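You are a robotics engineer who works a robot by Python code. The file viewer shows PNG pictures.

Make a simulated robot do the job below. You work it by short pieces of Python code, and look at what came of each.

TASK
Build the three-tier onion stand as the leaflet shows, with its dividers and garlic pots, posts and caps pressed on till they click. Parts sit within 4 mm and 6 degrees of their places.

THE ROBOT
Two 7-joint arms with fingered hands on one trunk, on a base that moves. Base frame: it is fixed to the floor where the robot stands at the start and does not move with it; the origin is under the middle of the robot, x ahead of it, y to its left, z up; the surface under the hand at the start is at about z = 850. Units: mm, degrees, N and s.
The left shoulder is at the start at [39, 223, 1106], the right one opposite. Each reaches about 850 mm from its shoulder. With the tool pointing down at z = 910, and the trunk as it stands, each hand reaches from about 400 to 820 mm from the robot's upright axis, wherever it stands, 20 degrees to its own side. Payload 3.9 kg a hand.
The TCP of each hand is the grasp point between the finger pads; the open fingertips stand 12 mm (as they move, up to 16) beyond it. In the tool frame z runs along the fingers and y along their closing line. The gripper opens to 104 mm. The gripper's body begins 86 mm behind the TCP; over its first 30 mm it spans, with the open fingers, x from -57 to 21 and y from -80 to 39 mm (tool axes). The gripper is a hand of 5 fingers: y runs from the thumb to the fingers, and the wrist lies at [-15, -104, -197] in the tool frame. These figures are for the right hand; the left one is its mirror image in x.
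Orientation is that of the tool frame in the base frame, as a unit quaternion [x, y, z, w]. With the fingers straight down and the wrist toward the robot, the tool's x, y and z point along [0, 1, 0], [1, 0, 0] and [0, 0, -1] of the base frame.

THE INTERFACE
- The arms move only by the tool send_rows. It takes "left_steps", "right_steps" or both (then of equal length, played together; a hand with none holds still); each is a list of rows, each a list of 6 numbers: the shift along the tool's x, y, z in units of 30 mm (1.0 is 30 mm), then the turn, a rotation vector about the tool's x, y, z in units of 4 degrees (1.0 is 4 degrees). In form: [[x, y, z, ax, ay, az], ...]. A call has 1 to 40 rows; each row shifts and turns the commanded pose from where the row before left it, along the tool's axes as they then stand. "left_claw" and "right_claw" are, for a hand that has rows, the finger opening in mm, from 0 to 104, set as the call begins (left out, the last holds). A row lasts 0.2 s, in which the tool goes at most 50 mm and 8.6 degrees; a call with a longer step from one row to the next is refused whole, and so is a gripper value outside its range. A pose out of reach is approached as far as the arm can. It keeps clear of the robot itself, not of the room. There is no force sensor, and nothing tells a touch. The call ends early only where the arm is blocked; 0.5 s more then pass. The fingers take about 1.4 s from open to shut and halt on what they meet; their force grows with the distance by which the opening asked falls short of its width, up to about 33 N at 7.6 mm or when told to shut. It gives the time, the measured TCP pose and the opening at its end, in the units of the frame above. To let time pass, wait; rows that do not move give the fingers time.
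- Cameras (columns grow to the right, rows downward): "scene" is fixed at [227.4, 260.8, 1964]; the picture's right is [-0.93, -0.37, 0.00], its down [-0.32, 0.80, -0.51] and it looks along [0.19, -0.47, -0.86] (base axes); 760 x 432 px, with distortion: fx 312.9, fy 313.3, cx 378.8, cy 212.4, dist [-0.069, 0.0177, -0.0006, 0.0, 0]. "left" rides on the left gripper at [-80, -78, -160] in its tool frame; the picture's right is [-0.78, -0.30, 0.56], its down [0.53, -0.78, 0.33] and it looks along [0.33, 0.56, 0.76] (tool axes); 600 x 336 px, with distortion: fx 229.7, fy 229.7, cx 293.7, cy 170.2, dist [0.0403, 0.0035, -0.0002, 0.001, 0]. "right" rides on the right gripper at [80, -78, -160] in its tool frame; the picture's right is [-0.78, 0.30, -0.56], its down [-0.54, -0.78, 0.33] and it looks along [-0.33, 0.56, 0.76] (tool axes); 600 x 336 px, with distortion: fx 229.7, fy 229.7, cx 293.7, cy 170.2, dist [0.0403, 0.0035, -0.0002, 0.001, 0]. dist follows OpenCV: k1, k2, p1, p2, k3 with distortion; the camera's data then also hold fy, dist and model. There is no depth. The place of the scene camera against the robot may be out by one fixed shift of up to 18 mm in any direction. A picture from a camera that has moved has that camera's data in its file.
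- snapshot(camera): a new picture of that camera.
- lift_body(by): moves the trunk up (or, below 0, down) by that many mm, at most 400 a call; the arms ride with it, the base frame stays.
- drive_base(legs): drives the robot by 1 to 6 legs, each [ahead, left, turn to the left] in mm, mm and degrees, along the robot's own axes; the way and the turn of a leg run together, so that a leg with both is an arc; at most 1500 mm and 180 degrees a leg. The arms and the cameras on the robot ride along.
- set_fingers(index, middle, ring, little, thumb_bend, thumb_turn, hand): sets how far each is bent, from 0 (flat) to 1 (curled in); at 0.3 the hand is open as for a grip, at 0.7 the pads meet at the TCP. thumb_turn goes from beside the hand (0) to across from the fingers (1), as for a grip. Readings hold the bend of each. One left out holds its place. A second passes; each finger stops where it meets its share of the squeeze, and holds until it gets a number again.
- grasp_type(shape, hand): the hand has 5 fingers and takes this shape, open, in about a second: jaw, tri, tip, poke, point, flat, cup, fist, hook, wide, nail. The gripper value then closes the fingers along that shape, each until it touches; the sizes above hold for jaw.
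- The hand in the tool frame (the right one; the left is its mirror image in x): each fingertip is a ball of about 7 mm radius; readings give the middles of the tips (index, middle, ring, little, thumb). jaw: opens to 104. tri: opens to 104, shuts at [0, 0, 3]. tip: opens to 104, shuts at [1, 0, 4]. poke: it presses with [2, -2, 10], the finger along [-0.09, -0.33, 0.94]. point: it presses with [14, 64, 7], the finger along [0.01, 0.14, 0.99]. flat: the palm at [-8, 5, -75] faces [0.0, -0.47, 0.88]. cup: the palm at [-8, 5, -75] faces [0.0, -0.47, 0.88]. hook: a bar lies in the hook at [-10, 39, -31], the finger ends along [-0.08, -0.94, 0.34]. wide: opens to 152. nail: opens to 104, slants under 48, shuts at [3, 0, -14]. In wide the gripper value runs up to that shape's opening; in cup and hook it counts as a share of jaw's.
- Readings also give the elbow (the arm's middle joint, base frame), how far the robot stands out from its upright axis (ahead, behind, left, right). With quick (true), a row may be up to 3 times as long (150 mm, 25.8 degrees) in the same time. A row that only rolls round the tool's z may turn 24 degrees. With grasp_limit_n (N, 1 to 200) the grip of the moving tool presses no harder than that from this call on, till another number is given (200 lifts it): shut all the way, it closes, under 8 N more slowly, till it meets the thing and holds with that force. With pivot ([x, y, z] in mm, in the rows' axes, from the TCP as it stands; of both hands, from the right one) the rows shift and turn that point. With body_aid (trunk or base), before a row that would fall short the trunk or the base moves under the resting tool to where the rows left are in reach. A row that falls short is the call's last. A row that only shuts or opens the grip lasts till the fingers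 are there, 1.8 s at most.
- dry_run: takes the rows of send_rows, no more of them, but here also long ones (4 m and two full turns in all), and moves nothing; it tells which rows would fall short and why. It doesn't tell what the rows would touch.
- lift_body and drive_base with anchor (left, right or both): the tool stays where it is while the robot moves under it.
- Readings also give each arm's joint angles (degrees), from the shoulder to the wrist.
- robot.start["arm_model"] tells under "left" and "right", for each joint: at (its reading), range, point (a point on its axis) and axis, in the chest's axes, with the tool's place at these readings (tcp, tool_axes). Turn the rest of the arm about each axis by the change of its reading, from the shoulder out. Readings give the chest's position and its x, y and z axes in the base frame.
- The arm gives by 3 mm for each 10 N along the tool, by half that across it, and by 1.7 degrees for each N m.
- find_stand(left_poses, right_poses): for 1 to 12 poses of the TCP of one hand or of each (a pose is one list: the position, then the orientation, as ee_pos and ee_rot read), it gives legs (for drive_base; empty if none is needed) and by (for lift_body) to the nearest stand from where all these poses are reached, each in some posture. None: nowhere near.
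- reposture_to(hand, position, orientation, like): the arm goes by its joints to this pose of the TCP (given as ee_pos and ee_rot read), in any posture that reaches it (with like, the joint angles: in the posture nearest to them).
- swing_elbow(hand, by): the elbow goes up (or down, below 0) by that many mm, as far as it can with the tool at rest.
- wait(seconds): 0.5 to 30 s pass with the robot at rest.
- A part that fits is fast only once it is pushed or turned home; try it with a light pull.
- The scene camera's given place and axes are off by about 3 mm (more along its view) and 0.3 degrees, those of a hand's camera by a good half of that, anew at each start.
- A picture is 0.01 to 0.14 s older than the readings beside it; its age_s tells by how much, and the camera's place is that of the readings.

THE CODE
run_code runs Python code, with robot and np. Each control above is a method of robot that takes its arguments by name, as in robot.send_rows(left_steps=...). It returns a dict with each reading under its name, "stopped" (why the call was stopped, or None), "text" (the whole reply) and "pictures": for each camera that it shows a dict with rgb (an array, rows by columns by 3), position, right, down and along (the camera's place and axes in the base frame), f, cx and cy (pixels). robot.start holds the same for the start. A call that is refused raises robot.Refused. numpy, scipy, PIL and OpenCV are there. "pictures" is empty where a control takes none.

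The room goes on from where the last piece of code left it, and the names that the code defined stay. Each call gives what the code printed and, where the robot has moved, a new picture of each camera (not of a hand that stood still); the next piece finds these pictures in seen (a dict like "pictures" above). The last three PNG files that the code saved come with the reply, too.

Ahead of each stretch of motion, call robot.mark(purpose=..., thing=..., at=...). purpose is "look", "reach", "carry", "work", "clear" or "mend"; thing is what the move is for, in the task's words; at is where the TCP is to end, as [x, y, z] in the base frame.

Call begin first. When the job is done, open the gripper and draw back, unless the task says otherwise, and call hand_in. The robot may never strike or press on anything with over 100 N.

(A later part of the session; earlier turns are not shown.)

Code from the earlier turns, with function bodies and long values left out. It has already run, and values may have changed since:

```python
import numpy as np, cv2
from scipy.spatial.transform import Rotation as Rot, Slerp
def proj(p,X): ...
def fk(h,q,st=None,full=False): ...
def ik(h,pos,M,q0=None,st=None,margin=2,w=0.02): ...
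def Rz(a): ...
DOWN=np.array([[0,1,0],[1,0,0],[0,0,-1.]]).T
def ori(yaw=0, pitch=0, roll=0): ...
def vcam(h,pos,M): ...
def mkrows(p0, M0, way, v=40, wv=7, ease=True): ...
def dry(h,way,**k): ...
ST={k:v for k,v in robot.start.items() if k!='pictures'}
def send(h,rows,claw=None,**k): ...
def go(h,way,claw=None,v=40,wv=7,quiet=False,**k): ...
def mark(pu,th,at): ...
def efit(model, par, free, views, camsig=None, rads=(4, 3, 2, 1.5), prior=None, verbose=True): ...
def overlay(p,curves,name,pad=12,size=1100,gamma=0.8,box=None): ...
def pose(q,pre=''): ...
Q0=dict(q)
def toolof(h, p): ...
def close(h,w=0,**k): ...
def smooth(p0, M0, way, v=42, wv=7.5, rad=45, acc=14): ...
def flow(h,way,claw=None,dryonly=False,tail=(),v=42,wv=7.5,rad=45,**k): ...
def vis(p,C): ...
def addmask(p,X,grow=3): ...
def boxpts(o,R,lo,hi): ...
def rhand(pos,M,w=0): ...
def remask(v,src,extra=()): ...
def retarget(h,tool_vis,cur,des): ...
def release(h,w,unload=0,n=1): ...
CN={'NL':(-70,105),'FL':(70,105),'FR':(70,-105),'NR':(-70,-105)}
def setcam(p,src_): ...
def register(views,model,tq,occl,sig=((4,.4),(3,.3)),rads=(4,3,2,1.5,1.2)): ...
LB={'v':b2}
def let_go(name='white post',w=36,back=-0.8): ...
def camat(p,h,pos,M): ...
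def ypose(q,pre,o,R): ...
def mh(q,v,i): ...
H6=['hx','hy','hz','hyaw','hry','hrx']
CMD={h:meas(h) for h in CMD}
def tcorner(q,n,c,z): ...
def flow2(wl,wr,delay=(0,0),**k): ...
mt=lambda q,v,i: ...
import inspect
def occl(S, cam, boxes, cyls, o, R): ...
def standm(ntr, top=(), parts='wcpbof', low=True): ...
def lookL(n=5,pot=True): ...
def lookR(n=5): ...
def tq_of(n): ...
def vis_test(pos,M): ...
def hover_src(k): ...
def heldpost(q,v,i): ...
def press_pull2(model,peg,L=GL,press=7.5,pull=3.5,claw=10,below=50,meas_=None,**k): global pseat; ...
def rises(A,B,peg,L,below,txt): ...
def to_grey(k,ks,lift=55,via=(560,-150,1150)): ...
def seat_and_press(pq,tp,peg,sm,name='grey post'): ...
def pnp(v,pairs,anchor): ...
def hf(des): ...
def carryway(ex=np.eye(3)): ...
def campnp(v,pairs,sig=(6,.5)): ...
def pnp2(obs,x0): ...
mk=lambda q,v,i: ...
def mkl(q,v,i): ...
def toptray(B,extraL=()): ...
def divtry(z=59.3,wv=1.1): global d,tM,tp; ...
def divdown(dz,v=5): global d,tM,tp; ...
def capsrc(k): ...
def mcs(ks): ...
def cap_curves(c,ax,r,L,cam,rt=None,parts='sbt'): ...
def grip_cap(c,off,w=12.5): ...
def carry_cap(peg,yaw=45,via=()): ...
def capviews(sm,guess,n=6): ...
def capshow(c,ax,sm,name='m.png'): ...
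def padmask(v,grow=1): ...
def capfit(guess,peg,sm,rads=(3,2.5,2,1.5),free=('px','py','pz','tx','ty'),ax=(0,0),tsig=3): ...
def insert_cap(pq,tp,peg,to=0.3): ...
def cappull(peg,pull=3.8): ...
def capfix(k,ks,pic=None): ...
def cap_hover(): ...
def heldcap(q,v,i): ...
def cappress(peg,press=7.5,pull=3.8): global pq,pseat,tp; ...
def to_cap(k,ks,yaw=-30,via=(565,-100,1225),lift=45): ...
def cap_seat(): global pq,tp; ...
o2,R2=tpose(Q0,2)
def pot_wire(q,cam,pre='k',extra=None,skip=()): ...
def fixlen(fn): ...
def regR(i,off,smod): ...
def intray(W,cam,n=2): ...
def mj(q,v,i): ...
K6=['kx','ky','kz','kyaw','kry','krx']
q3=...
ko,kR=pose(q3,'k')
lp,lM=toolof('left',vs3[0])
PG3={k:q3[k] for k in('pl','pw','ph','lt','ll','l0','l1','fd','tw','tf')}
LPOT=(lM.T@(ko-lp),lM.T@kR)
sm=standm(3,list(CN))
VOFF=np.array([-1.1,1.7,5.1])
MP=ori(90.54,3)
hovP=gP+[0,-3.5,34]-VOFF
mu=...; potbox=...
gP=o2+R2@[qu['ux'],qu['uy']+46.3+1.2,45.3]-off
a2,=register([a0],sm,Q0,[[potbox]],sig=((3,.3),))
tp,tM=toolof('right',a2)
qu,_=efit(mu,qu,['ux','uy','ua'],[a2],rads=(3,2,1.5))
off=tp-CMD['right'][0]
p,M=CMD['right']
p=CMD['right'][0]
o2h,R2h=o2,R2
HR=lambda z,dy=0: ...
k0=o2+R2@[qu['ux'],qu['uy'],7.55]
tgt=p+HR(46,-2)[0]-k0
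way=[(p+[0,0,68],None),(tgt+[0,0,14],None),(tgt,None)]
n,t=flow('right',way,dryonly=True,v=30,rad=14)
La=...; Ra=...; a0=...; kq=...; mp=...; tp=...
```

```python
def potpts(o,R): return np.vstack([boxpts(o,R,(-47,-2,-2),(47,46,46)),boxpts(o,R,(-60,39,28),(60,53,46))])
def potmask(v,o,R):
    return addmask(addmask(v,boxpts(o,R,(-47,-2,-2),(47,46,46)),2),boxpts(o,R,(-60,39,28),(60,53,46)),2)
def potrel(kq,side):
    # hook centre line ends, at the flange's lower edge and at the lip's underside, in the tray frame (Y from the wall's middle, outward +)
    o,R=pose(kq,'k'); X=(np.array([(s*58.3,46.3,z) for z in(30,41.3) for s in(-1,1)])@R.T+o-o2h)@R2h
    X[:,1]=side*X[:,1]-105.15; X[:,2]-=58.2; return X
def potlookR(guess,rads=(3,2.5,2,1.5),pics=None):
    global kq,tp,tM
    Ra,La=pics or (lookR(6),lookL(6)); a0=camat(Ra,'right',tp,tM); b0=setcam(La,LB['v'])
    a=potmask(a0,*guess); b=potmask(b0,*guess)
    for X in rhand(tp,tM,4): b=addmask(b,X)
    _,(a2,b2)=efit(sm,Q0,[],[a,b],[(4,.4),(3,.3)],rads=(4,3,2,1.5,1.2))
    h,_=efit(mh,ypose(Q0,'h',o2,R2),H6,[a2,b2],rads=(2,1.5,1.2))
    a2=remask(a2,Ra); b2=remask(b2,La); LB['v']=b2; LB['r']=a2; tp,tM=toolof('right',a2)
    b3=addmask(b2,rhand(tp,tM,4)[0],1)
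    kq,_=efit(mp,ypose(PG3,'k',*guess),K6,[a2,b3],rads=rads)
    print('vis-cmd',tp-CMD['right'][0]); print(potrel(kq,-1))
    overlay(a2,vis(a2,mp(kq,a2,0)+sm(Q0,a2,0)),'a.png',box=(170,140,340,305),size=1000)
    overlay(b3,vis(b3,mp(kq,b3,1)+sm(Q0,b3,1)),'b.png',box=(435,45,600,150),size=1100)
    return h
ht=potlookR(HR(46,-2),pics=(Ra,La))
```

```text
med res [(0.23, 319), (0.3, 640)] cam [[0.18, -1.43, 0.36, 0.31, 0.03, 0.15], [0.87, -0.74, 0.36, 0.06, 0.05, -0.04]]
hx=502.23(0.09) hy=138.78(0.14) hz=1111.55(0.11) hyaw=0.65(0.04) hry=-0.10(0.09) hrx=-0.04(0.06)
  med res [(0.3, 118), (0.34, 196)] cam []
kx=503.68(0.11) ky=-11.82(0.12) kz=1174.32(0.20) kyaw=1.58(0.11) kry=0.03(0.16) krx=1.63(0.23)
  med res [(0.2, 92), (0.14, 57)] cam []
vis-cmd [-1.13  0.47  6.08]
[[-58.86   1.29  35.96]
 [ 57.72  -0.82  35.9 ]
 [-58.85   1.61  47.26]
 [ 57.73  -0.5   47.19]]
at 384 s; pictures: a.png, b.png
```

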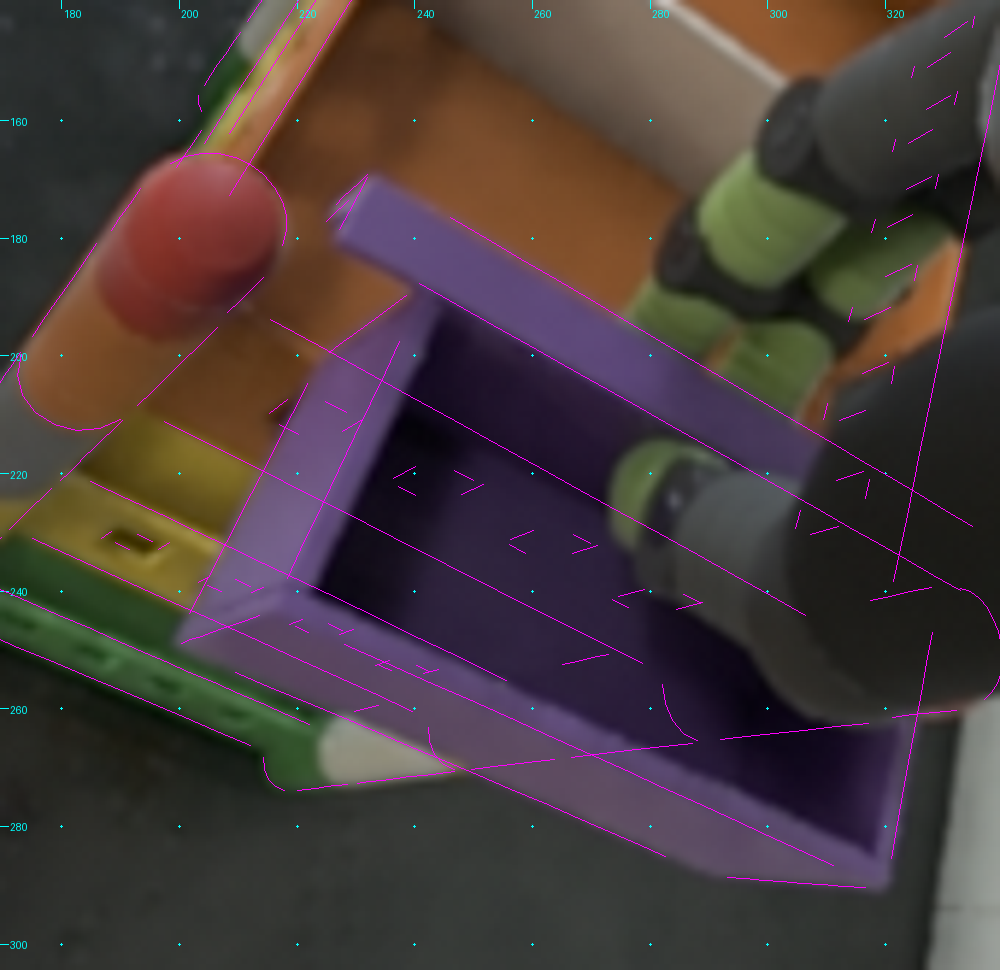

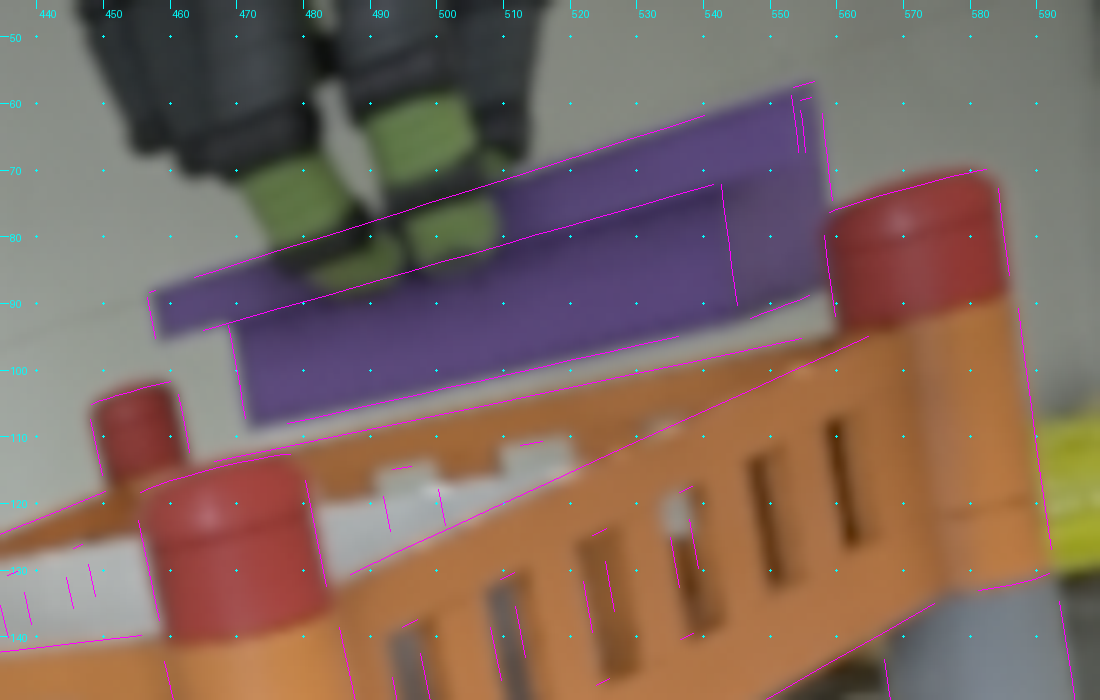

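```python
o2h,R2h=(o2+pose(ht,'h')[0])/2,Rz((0.54+ht['hyaw'])/2)
HR=lambda z,dy=0:(o2h+R2h@[0,-151.45+dy,16.9+z],R2h)
p0,M0=CMD['right']
p1,M1=retarget('right',tp,pose(kq,'k'),HR(43,-1.3)); p2=p1+HR(13.5,-0.3)[0]-HR(43,-1.3)[0]
mark('work','garlic pot',p2-[0,0,13.5])
go('right',[(p1,M1,3),(p1-[0,0,12],M1,6),(p2,M1,6)],wv=1.2); print(ST['right_fingertips'])
tp=tp+p2-p0; tM=M1@M0.T@tM
ht=potlookR(HR(13.5,-.3))
```

```text
right pos [ 503.    28.6 1173.6] err [-1.58 -3.3   0.05] rot err [-0.11  0.29  0.33] w 7.6 q [106, 62, -84, 101, 113, -71, -19]
t 385.7 stopped: None
[[9.2, 10.6, 4.2], [-8.9, 9.9, 2.9], [-25.1, -3.9, -65.8], [-37.4, -6.0, -70.4], [0.3, -9.8, 2.8]]

  med res [(0.26, 286), (0.29, 603)] cam [[0.34, -0.87, 0.36, -0.01, 0.05, 0.26], [-0.19, -0.24, 0.08, 0.02, 0.01, 0.04]]
hx=502.15(0.10) hy=138.96(0.14) hz=1111.59(0.12) hyaw=0.65(0.04) hry=-0.06(0.09) hrx=0.00(0.07)
  med res [(0.29, 106), (0.33, 168)] cam []
kx=503.63(0.13) ky=-13.11(0.12) kz=1141.23(0.23) kyaw=-0.18(0.10) kry=-0.29(0.20) krx=0.19(0.22)
  med res [(0.16, 83), (0.44, 37)] cam []
vis-cmd [-1.28 -0.05  6.36]
[[-57.9   -0.14   1.36]
 [ 58.68   1.44   1.95]
 [-57.96  -0.11  12.66]
 [ 58.63   1.47  13.25]]
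at 386 s; pictures: scene, right, a.png, b.png
```

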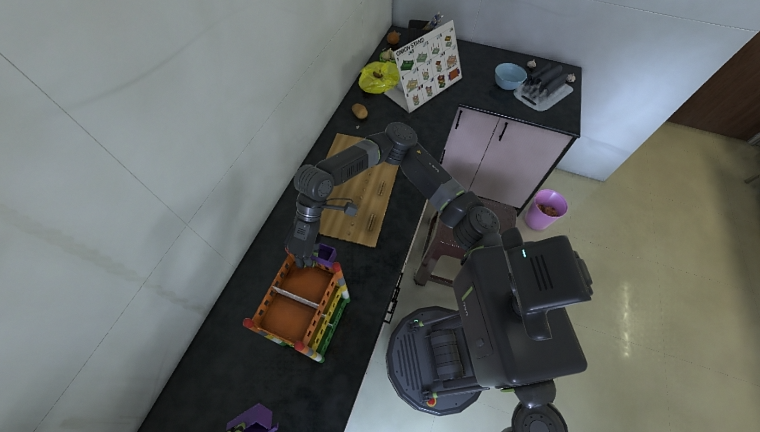

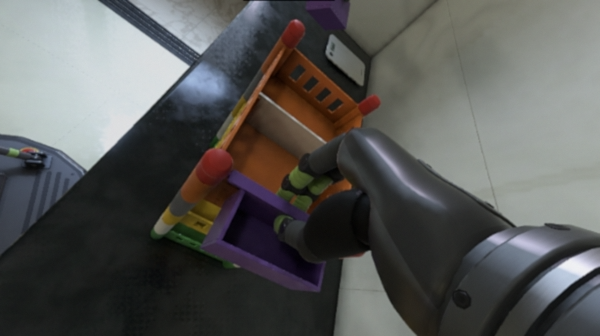

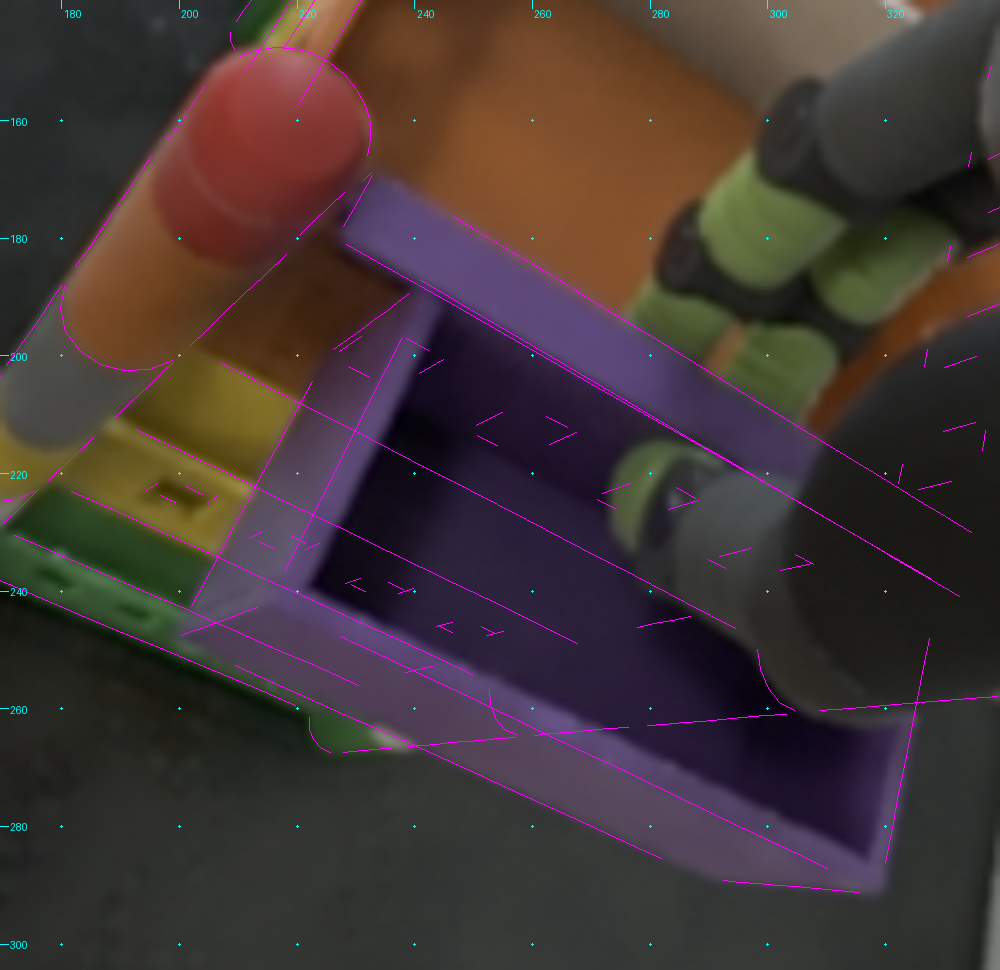

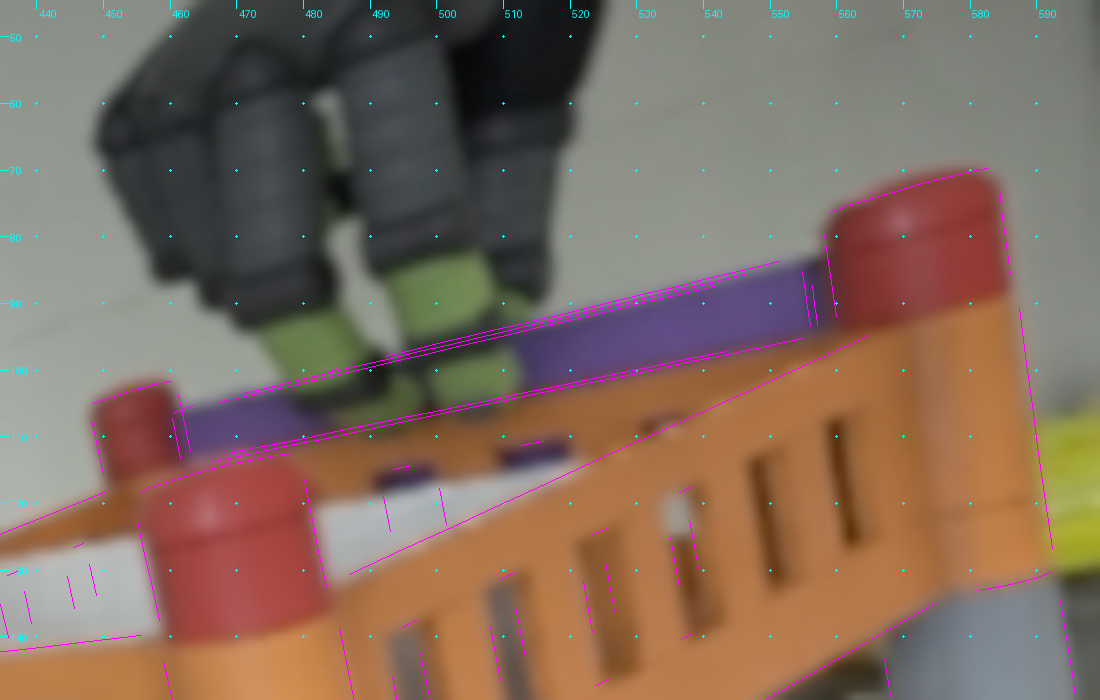

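```python
p0,M0=CMD['right']; ko,kR=pose(kq,'k')
des=(HR(12.6,0.35)[0],R2h@Rz(-0.25))
# turn about the hook's middle, not the pot's origin
des=(HR(12.6,0.35)[0]+R2h@[0,46.3,0]-des[1]@[0,46.3,0],des[1])
p1,M1=retarget('right',tp,(ko,kR),des)
go('right',[(p1,M1),(p1,M1),(p1-[0,0,13.2],M1,2.8)],wv=1.2); print(ST['right_fingertips'])
tp=tp+CMD['right'][0]-p0; tM=M1@M0.T@tM
ht=potlookR(HR(0))
```

```text
right pos [ 503.7   33.  1160.6] err [-0.54  0.08  0.6 ] rot err [ 0.2  -0.01  0.15] w 6.7 q [104, 62, -85, 102, 113, -69, -19]
t 387.7 stopped: None
[[9.2, 10.6, 4.2], [-8.9, 9.9, 2.9], [-24.7, -4.0, -64.7], [-37.4, -6.0, -70.4], [-0.7, -10.6, 3.5]]

  med res [(0.24, 283), (0.28, 590)] cam [[-0.93, 0.18, -0.0, 0.21, -0.22, -0.03], [-0.27, 0.07, -0.04, -0.01, -0.02, -0.01]]
hx=502.14(0.10) hy=138.97(0.14) hz=1111.55(0.12) hyaw=0.66(0.04) hry=-0.02(0.09) hrx=0.02(0.07)
  med res [(0.29, 108), (0.34, 157)] cam []
kx=502.91(0.14) ky=-11.90(0.13) kz=1128.85(0.25) kyaw=0.54(0.12) kry=0.03(0.21) krx=0.18(0.24)
  med res [(0.22, 86), (0.5, 23)] cam []
vis-cmd [-1.56  0.67  6.95]
[[-59.03  -0.63 -10.7 ]
 [ 57.57  -0.52 -10.76]
 [-59.02  -0.59   0.6 ]
 [ 57.58  -0.48   0.54]]
at 388 s; pictures: scene, right, a.png, b.png
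```

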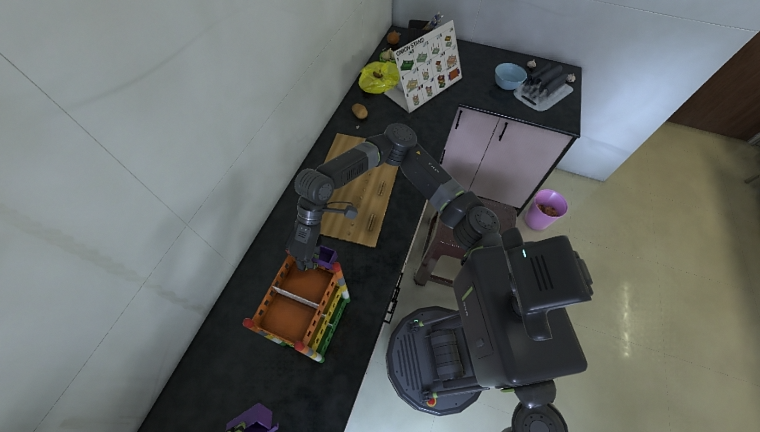

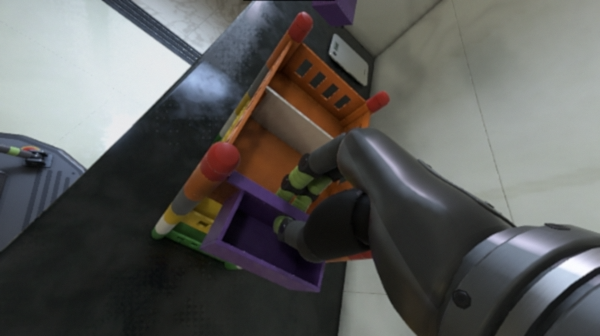

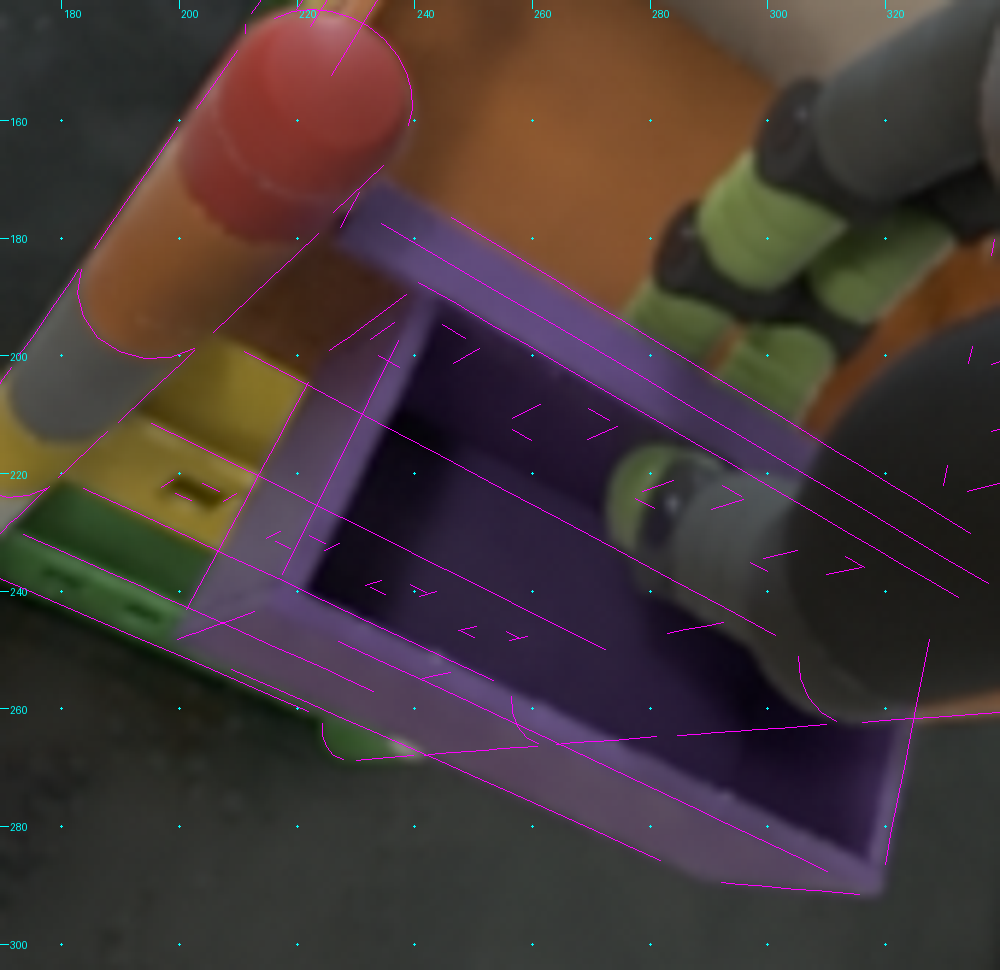

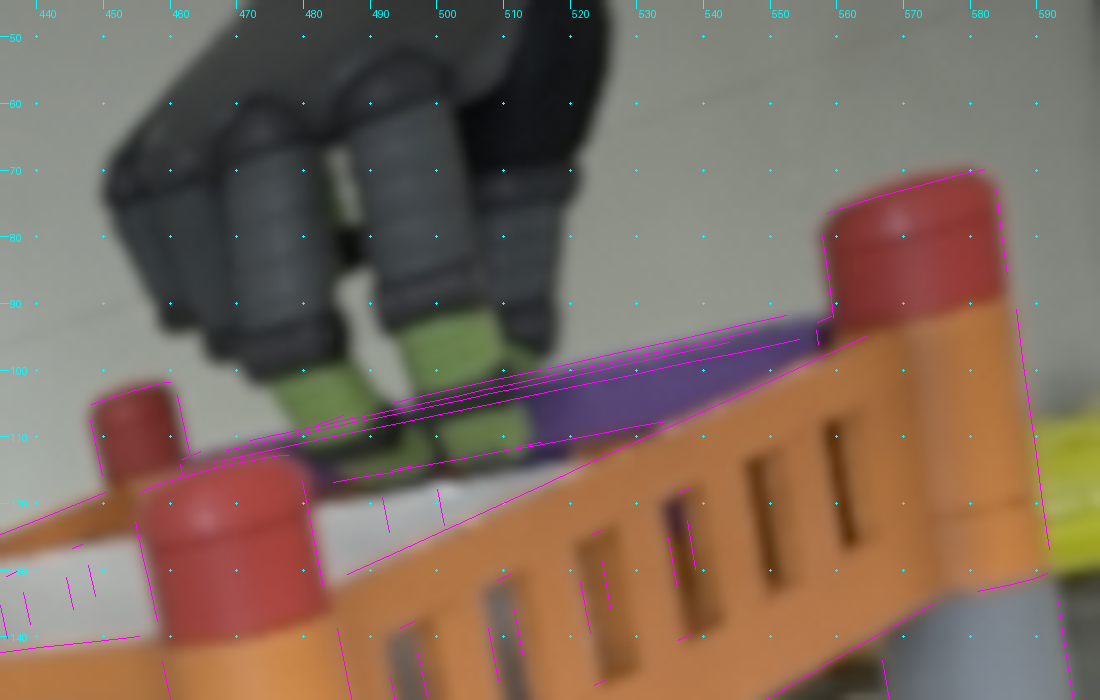

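```python
HL=lambda z,dy=0:(o2h+R2h@[0,151.45+dy,16.9+z],R2h@Rz(180))
def lefthand_for(o,R):
    M=R@LPOT[1].T; return o-M@LPOT[0],M
lp,lM=toolof('left',LB['v']); LOFF=lp-CMD['left'][0]; print('left vis-cmd',LOFF,np.degrees(Rot.from_matrix(lM@CMD['left'][1].T).as_rotvec()))
pL,ML=lefthand_for(*HL(50,4)); pL=pL-LOFF; print(pL,Rot.from_matrix(ML@DOWN.T).as_euler('ZYX',degrees=True))
wayL=[(np.array([510,405,1245.]),ori(15,10)),(pL+[2,45,22],ori(75)),(pL,ML)]
p,M=CMD['right']
for RO in(((470,-60,1225),ori(88,12)),((450,-40,1215),ori(80,20)),((470,-50,1215),ori(75,20))):
    v=vcam('right',np.array(RO[0],float),RO[1]); o_,R_=HL(13)
    print(RO[0],v['position'].round(),proj(v,np.array([(-58,51,44),(58,51,44),(-58,51,30),(58,51,30)])@R_.T+o_).round().tolist(),proj(v,[tcorner(Q0,2,c,70) for c in CN]).round().tolist())
    print(flow2(wayL,[(p+[0,0,48],None),(np.array(RO[0],float),RO[1])],delay=(2,0),dryonly=True)[:40])
pE,ME=lefthand_for(*HL(-3)); print(dry('left',wayL+[(pE-LOFF,ME)])[:40])
q=ST['left_joint angles']
for P_,M_ in smooth(*CMD['left'],wayL+[(pE-LOFF,ME)])[::2]+[(pE-LOFF,ME)]:
    q,e=ik('left',P_,M_,q); k=M_@LPOT[1]; pts=potpts(P_+LOFF+M_@LPOT[0],k)
print(q.round(),fk('left',q,full=True)[2].round())
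```

```text
left vis-cmd [2.47 1.65 3.51] [-0.06  0.21 -0.22]
[ 497.51  264.83 1216.82] [89.83 -0.71 -0.02]
(470, -60, 1225) [ 386. -166. 1366.] [[337.0, 114.0], [290.0, 75.0], [332.0, 118.0], [286.0, 81.0]] [[284.0, 71.0], [340.0, 117.0], [339.0, 201.0], [254.0, 146.0]]
every row is in reach
left fingertips at
(450, -40, 1215) [ 349. -152. 1339.] [[318.0, 121.0], [270.0, 87.0], [313.0, 126.0], [265.0, 93.0]] [[263.0, 84.0], [321.0, 124.0], [342.0, 210.0], [255.0, 167.0]]
every row is in reach
left fingertips at
(470, -50, 1215) [ 360. -153. 1339.] [[300.0, 104.0], [247.0, 69.0], [295.0, 110.0], [243.0, 76.0]] [[240.0, 66.0], [303.0, 108.0], [325.0, 192.0], [234.0, 152.0]]
every row is in reach
left fingertips at
every row is in reach
left fingertips at
[ 107.  -13.  -93.   44.   70. -112.  108.] [[ -65.  143. 1228.]
 [-100.  203. 1228.]
 [  -9.  231. 1255.]
 [ 208.  276. 1317.]
 [ 301.  248. 1334.]
 [ 482.  154. 1360.]
 [ 482.  188. 1316.]]
at 388 s; pictures: scene
```

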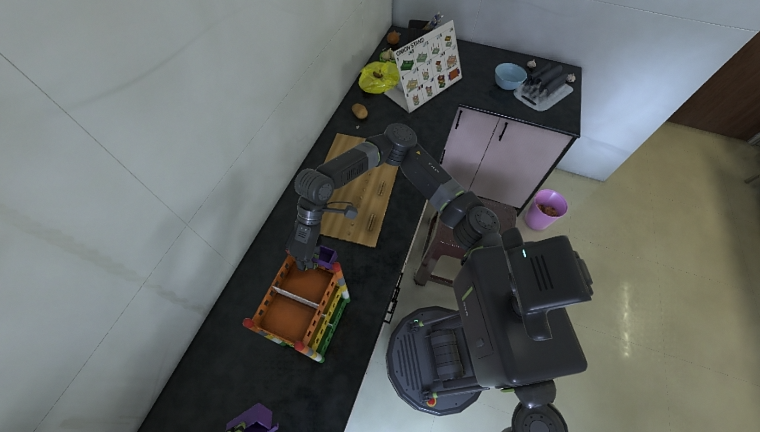

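```python
mark('clear','garlic pot',(470,-50,1215))
release('right',26,0.3,n=2)
if ST['right_grip_width']<18: send('right',[[0.]*6]*2); print(ST['right_grip_width'])
p,M=CMD['right']
mark('carry','garlic pot',pL)
flow2(wayL,[(p+[0,0,48],None),(np.array((470,-50,1215.)),ori(75,20))],delay=(2,0)); print(ST['left_fingertips'])
Ra=lookR(6); La=lookL(6,pot=False)
a0=camat(Ra,'right',CMD['right'][0]+[-1.3,1,5.5],CMD['right'][1]); b0=camat(La,'left',CMD['left'][0]+LOFF,CMD['left'][1])
kq=ypose(PG3,'k',*HL(50,4)); kr=ypose(PG3,'k',*HR(0))
overlay(a0,vis(a0,mp(kq,a0,0)+mp(kr,a0,0)+sm(Q0,a0,0)),'a.png',box=(150,0,380,240),size=1000)
overlay(b0,vis(b0,mp(kq,b0,1)+sm(Q0,b0,1)),'b.png',box=(230,130,520,336),size=1100)
```

```text
right pos [ 503.1   31.3 1159.5] err [-1.14 -1.62 -0.8 ] rot err [-0.03 -0.01  0.26] w 24.7 q [104, 62, -85, 102, 113, -70, -19]
t 389.4 stopped: None
left pos [ 496.3  261.3 1219.2] err [-1.21 -3.53  2.38] rot err [0.1  0.13 0.06] w 44.4 q [114, -15, -98, 37, 77, -112, 102]
right pos [ 469.8  -52.7 1215.5] err [-0.2 -2.7  0.5] rot err [-0.23  0.21  0.1 ] w 24.7 q [105, 88, -77, 121, 115, -57, -10]
t 395.3 stopped: None
[[-9.3, 30.9, 4.2], [9.6, 29.5, 3.5], [24.7, -4.7, -65.5], [36.2, -6.1, -69.6], [-0.8, -30.0, 2.8]]
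at 395 s; pictures: scene, right, left, a.png, b.png
```

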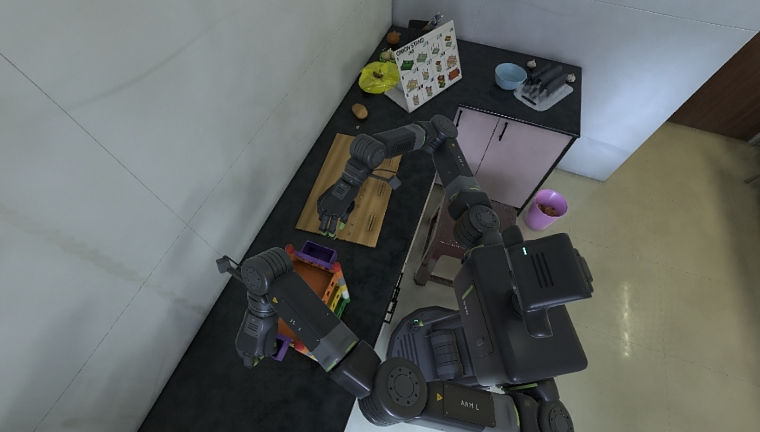

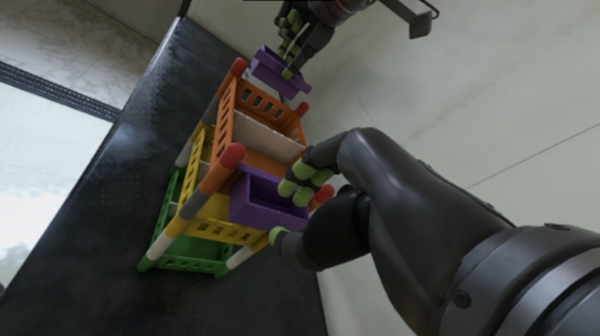

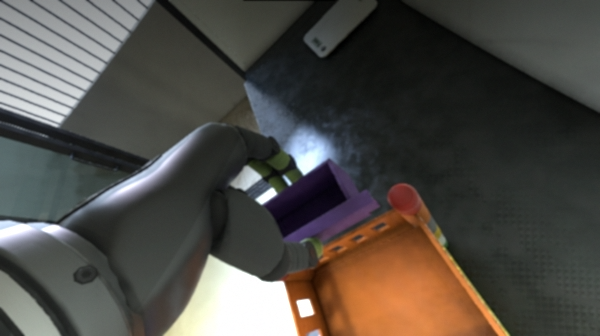

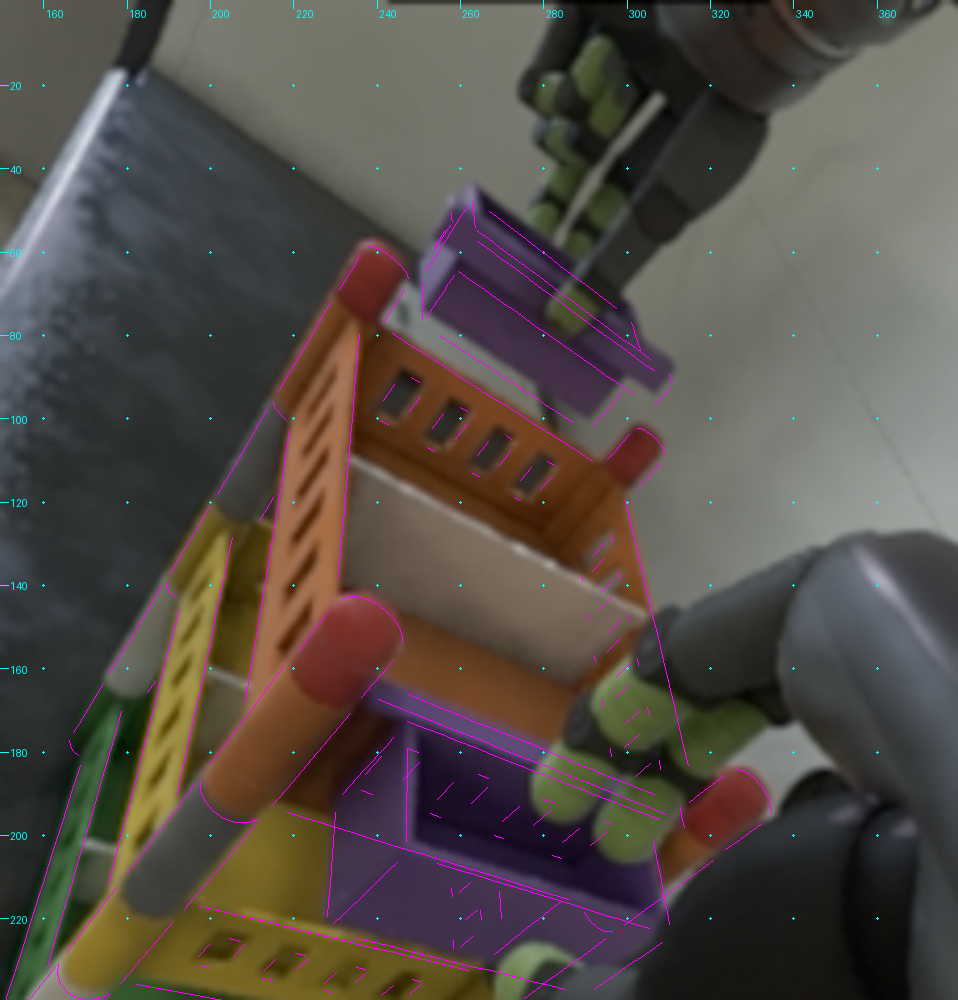

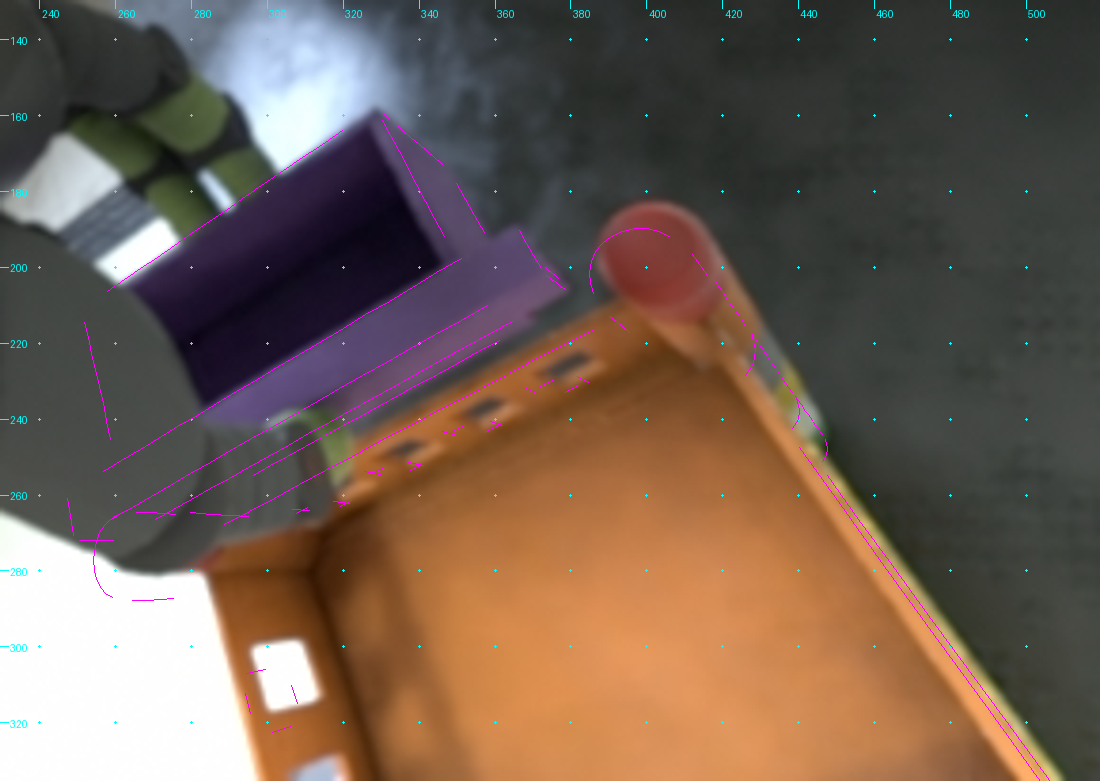

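```python
def lhand(pos,M,w=0):
    F=np.diag([-1,1,1]); return [pos+(X@F)@M.T for X in rhand(np.zeros(3),np.eye(3),w)]
def thumbL(pos,M):
    t=np.array(ST['left_fingertips'])[4]; return pos+np.array([t+[x,y,z] for x in(-10,10) for y in(-10,9) for z in(8,-70)])@M.T
def potlookL(guess,a0,b0,rads=(3,2.5,2,1.5),crads=(4,3,2,1.5,1.2),held=True):
    global kq,lp,lM
    a=potmask(potmask(a0,*guess),*HR(0)); b=potmask(b0,*guess); lp,lM=toolof('left',b0)
    if held: a=addmask(a,thumbL(lp,lM),1)
    _,(a2,b2)=efit(sm,Q0,[],[a,b],[(4,.4),(5,.4)],rads=crads)
    h,(a2,b2)=efit(mh,ypose(Q0,'h',o2h,R2h),H6,[a2,b2],[None,(1.5,.15)],rads=(2,1.5,1.2))
    a2=remask(a2,a0); b2=remask(b2,b0); LB['v']=b2; LB['r']=a2; lp,lM=toolof('left',b2)
    a3=addmask(a2,thumbL(lp,lM),1); a3['mask']=a3['mask']|padmask(a3,1)['mask']
    kq,_=efit(mp,ypose(PG3,'k',*guess),K6,[a3,b2],rads=rads)
    ko,kR=pose(kq,'k'); print('vis-cmd',lp-CMD['left'][0],'TCP in pot',kR.T@(lp-ko)); print(potrel(kq,1))
    overlay(a3,vis(a3,mp(kq,a3,0)+sm(Q0,a3,0)),'a.png',box=(215,35,325,135),size=1000)
    overlay(b2,vis(b2,mp(kq,b2,1)+sm(Q0,b2,1)),'b.png',box=(240,140,470,330),size=1100)
    return h
b1=campnp(b0,[(tcorner(Q0,2,'FL',81),(402,196)),(o2+R2@[36.6,105,33.7],(378,226)),(o2+R2@[12.2,105,33.7],(357,238)),(o2+R2@[-12.2,105,33.7],(337,248)),(o2+R2@[-70,68.7,33.7],(304,307))])
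lp,lM=toolof('left',b1)
ht=potlookL((lp+lM@LPOT[0],lM@LPOT[1]),a0,b1)
```

```text
cam [-3.94 -3.1   1.81 -0.18 -0.04  0.17] res 1.15329989231617

  med res [(0.24, 454), (0.3, 115)] cam [[-0.96, -0.38, 0.79, -0.36, 0.04, -0.33], [-0.59, 0.06, -0.38, -0.06, -0.09, 0.03]]
hx=502.55(0.31) hy=140.20(0.72) hz=1110.43(0.57) hyaw=0.63(0.07) hry=-0.13(0.17) hrx=0.12(0.19)
  med res [(0.3, 127), (0.25, 53)] cam [[0.55, 1.16, -0.2, 0.04, 0.0, 0.06]]
kx=496.97(0.23) ky=289.49(0.18) kz=1182.31(0.22) kyaw=-178.62(0.20) kry=-0.67(0.19) krx=1.01(0.23)
  med res [(0.19, 112), (0.27, 63)] cam []
vis-cmd [-1.5  -1.12  4.28] TCP in pot [ 2.03 26.43 38.32]
[[ 55.69   0.55  42.71]
 [-60.89  -1.05  44.07]
 [ 55.82   0.75  54.01]
 [-60.77  -0.85  55.37]]
at 395 s; pictures: a.png, b.png
```

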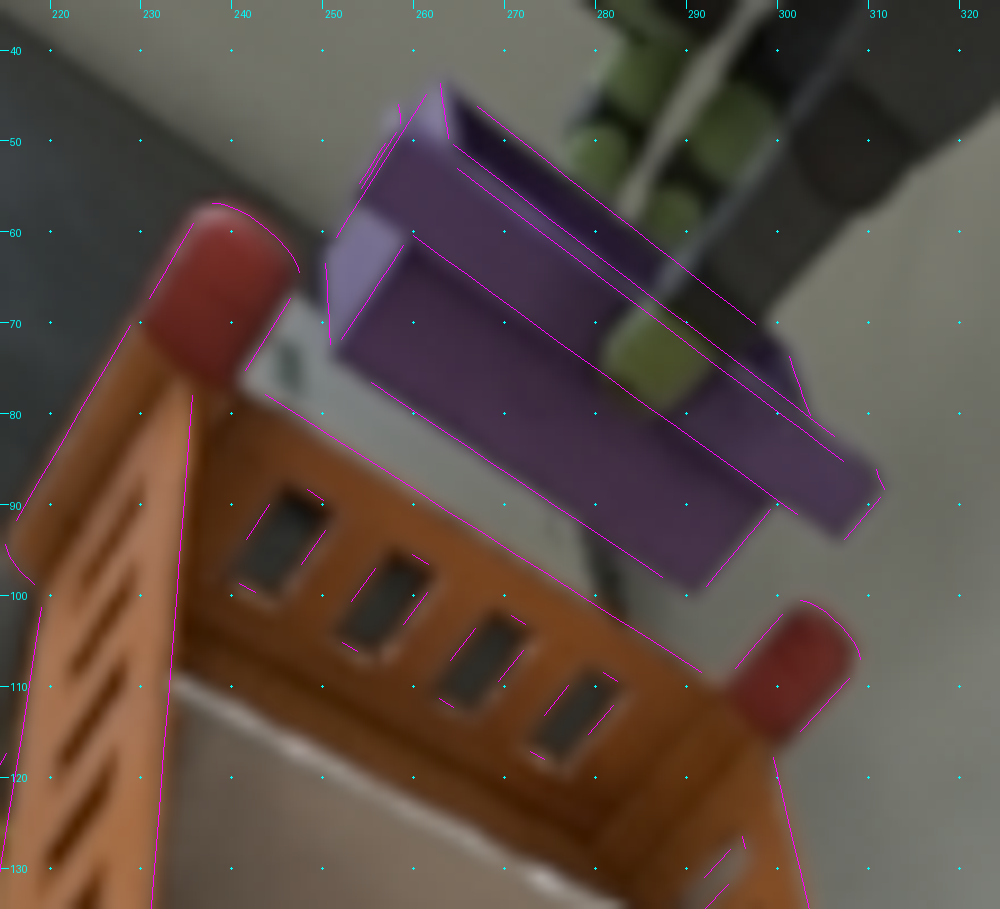

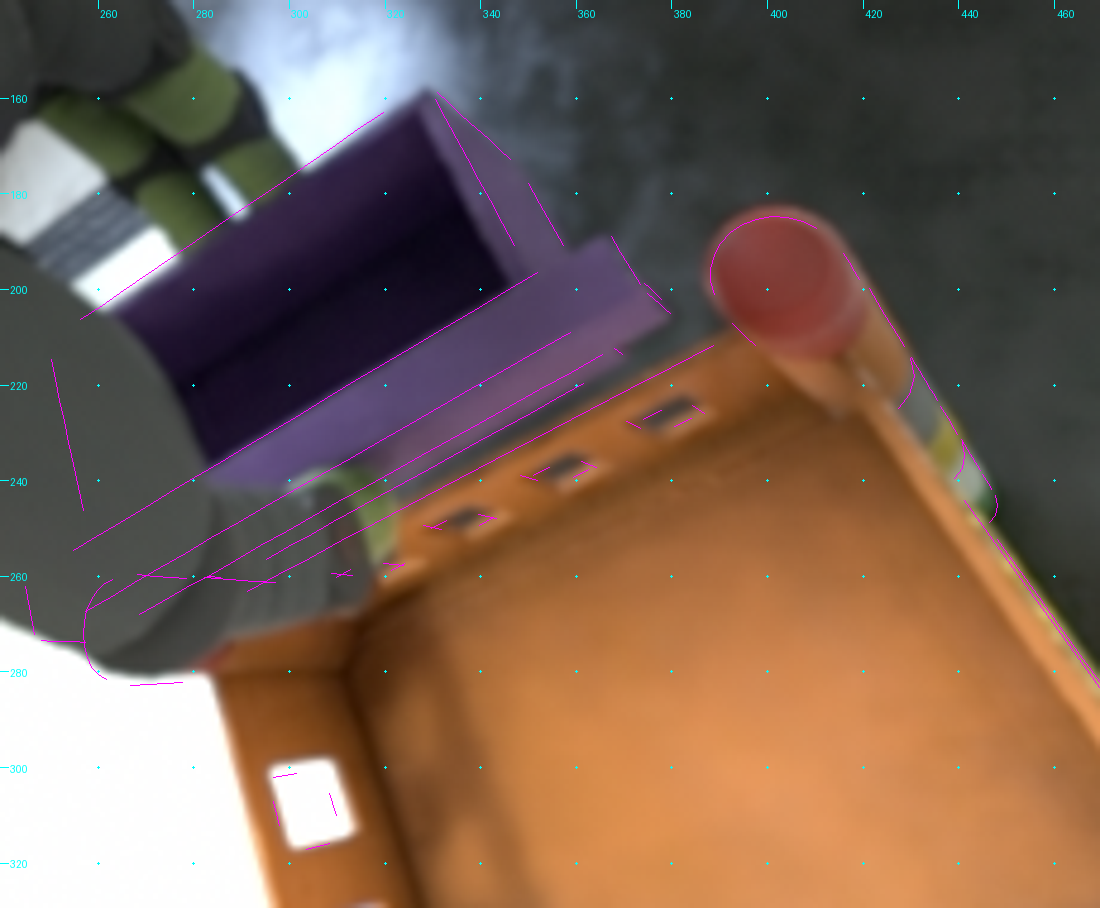

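```python
_s=inspect.getsource(potlookL).replace("    h,(a2,b2)=efit(mh,ypose(Q0,'h',o2h,R2h),H6,[a2,b2],[None,(1.5,.15)],rads=(2,1.5,1.2))\n","    h=None\n"); exec(_s)
potlookL(pose(kq,'k'),a0,b1)
```

```text
med res [(0.23, 462), (0.31, 114)] cam [[-1.0, -0.5, 0.81, -0.35, 0.03, -0.33], [-0.63, 0.05, -0.41, -0.05, -0.1, 0.03]]
kx=496.47(0.23) ky=288.13(0.18) kz=1182.88(0.22) kyaw=-178.60(0.21) kry=-0.74(0.19) krx=0.99(0.23)
  med res [(0.2, 114), (0.29, 63)] cam []
vis-cmd [-1.99 -2.31  4.39] TCP in pot [ 2.08 26.23 37.87]
[[ 55.23  -0.8   43.18]
 [-61.35  -2.44  44.7 ]
 [ 55.37  -0.6   54.48]
 [-61.21  -2.24  55.99]]
at 395 s; pictures: a.png, b.png
```

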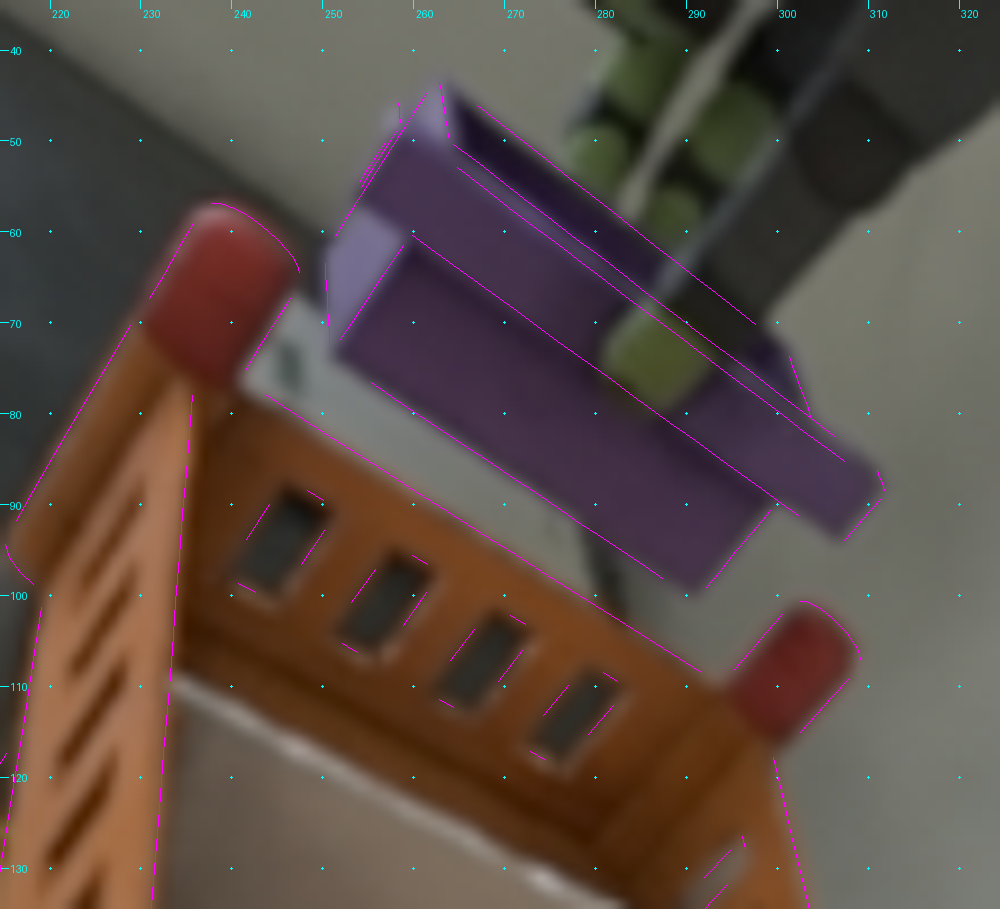

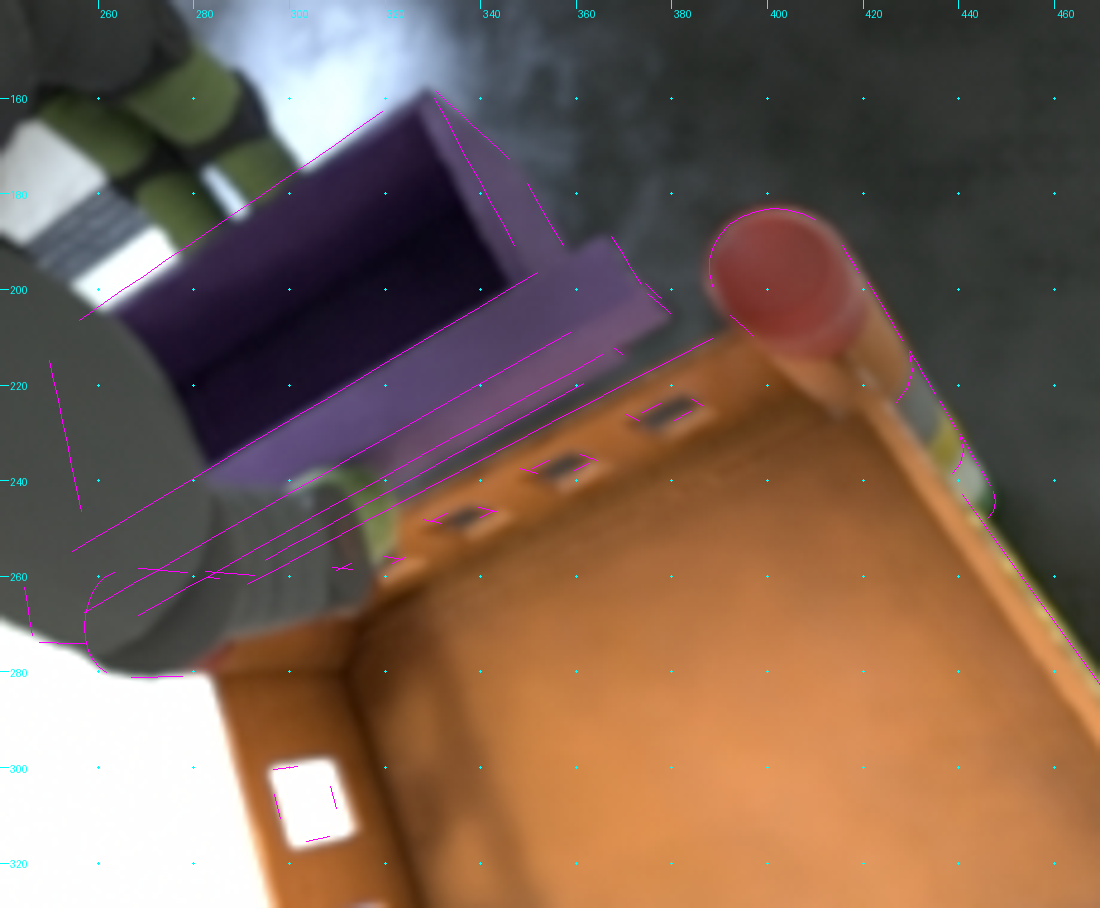

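```python
p0,M0=CMD['left']
p1,M1=retarget('left',lp,pose(kq,'k'),HL(48,1.8)); p2=p1+HL(13.8,0.5)[0]-HL(48,1.8)[0]
W=[(p1,M1,3.5),(p1-[0,0,16],M1,5.5),(p2,M1,6)]
rows,_,_=mkrows(p0,M0,W+[(p2-[0,0,16],M1,4)],wv=1.2); t=robot.dry_run(left_steps=rows)['text']; print(t[:80])
if t.startswith('every'):
    mark('work','garlic pot',p2-[0,0,13.8])
    go('left',W,wv=1.2); print(ST['left_fingertips'])
    lp=lp+p2-p0; lM=M1@M0.T@lM
    potlookL(HL(13.8,.5),setcam(lookR(6),LB['r']),camat(lookL(6,pot=False),'left',lp,lM))
```

```text
every row is in reach
left fingertips at the last pose, as now bent (base frame)
left pos [ 502.1  262.2 1178.2] err [ 1.36 -4.67  2.5 ] rot err [ 0.01 -0.05 -0.05] w 44.2 q [112, -12, -100, 45, 78, -108, 108]
t 397.8 stopped: None
[[-8.3, 29.8, 3.9], [8.2, 30.3, 4.0], [24.7, -4.7, -65.5], [36.2, -6.1, -69.6], [0.3, -30.0, 3.0]]

  med res [(0.23, 423), (0.18, 79)] cam [[-0.38, 1.56, 0.24, -0.1, -0.0, -0.03], [-1.21, -1.3, 3.06, -0.03, -0.31, -0.63]]
kx=501.33(0.24) ky=291.99(0.40) kz=1141.08(0.39) kyaw=-181.24(0.23) kry=0.07(0.25) krx=0.02(0.48)
  med res [(0.32, 77), (0.24, 58)] cam []
vis-cmd [-1.47 -2.85  6.99] TCP in pot [ 1.4  28.02 41.61]
[[ 57.54  -0.17   1.44]
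 [-59.     3.56   1.3 ]
 [ 57.53  -0.17  12.74]
 [-59.01   3.57  12.6 ]]
at 398 s; pictures: scene, left, a.png, b.png
```

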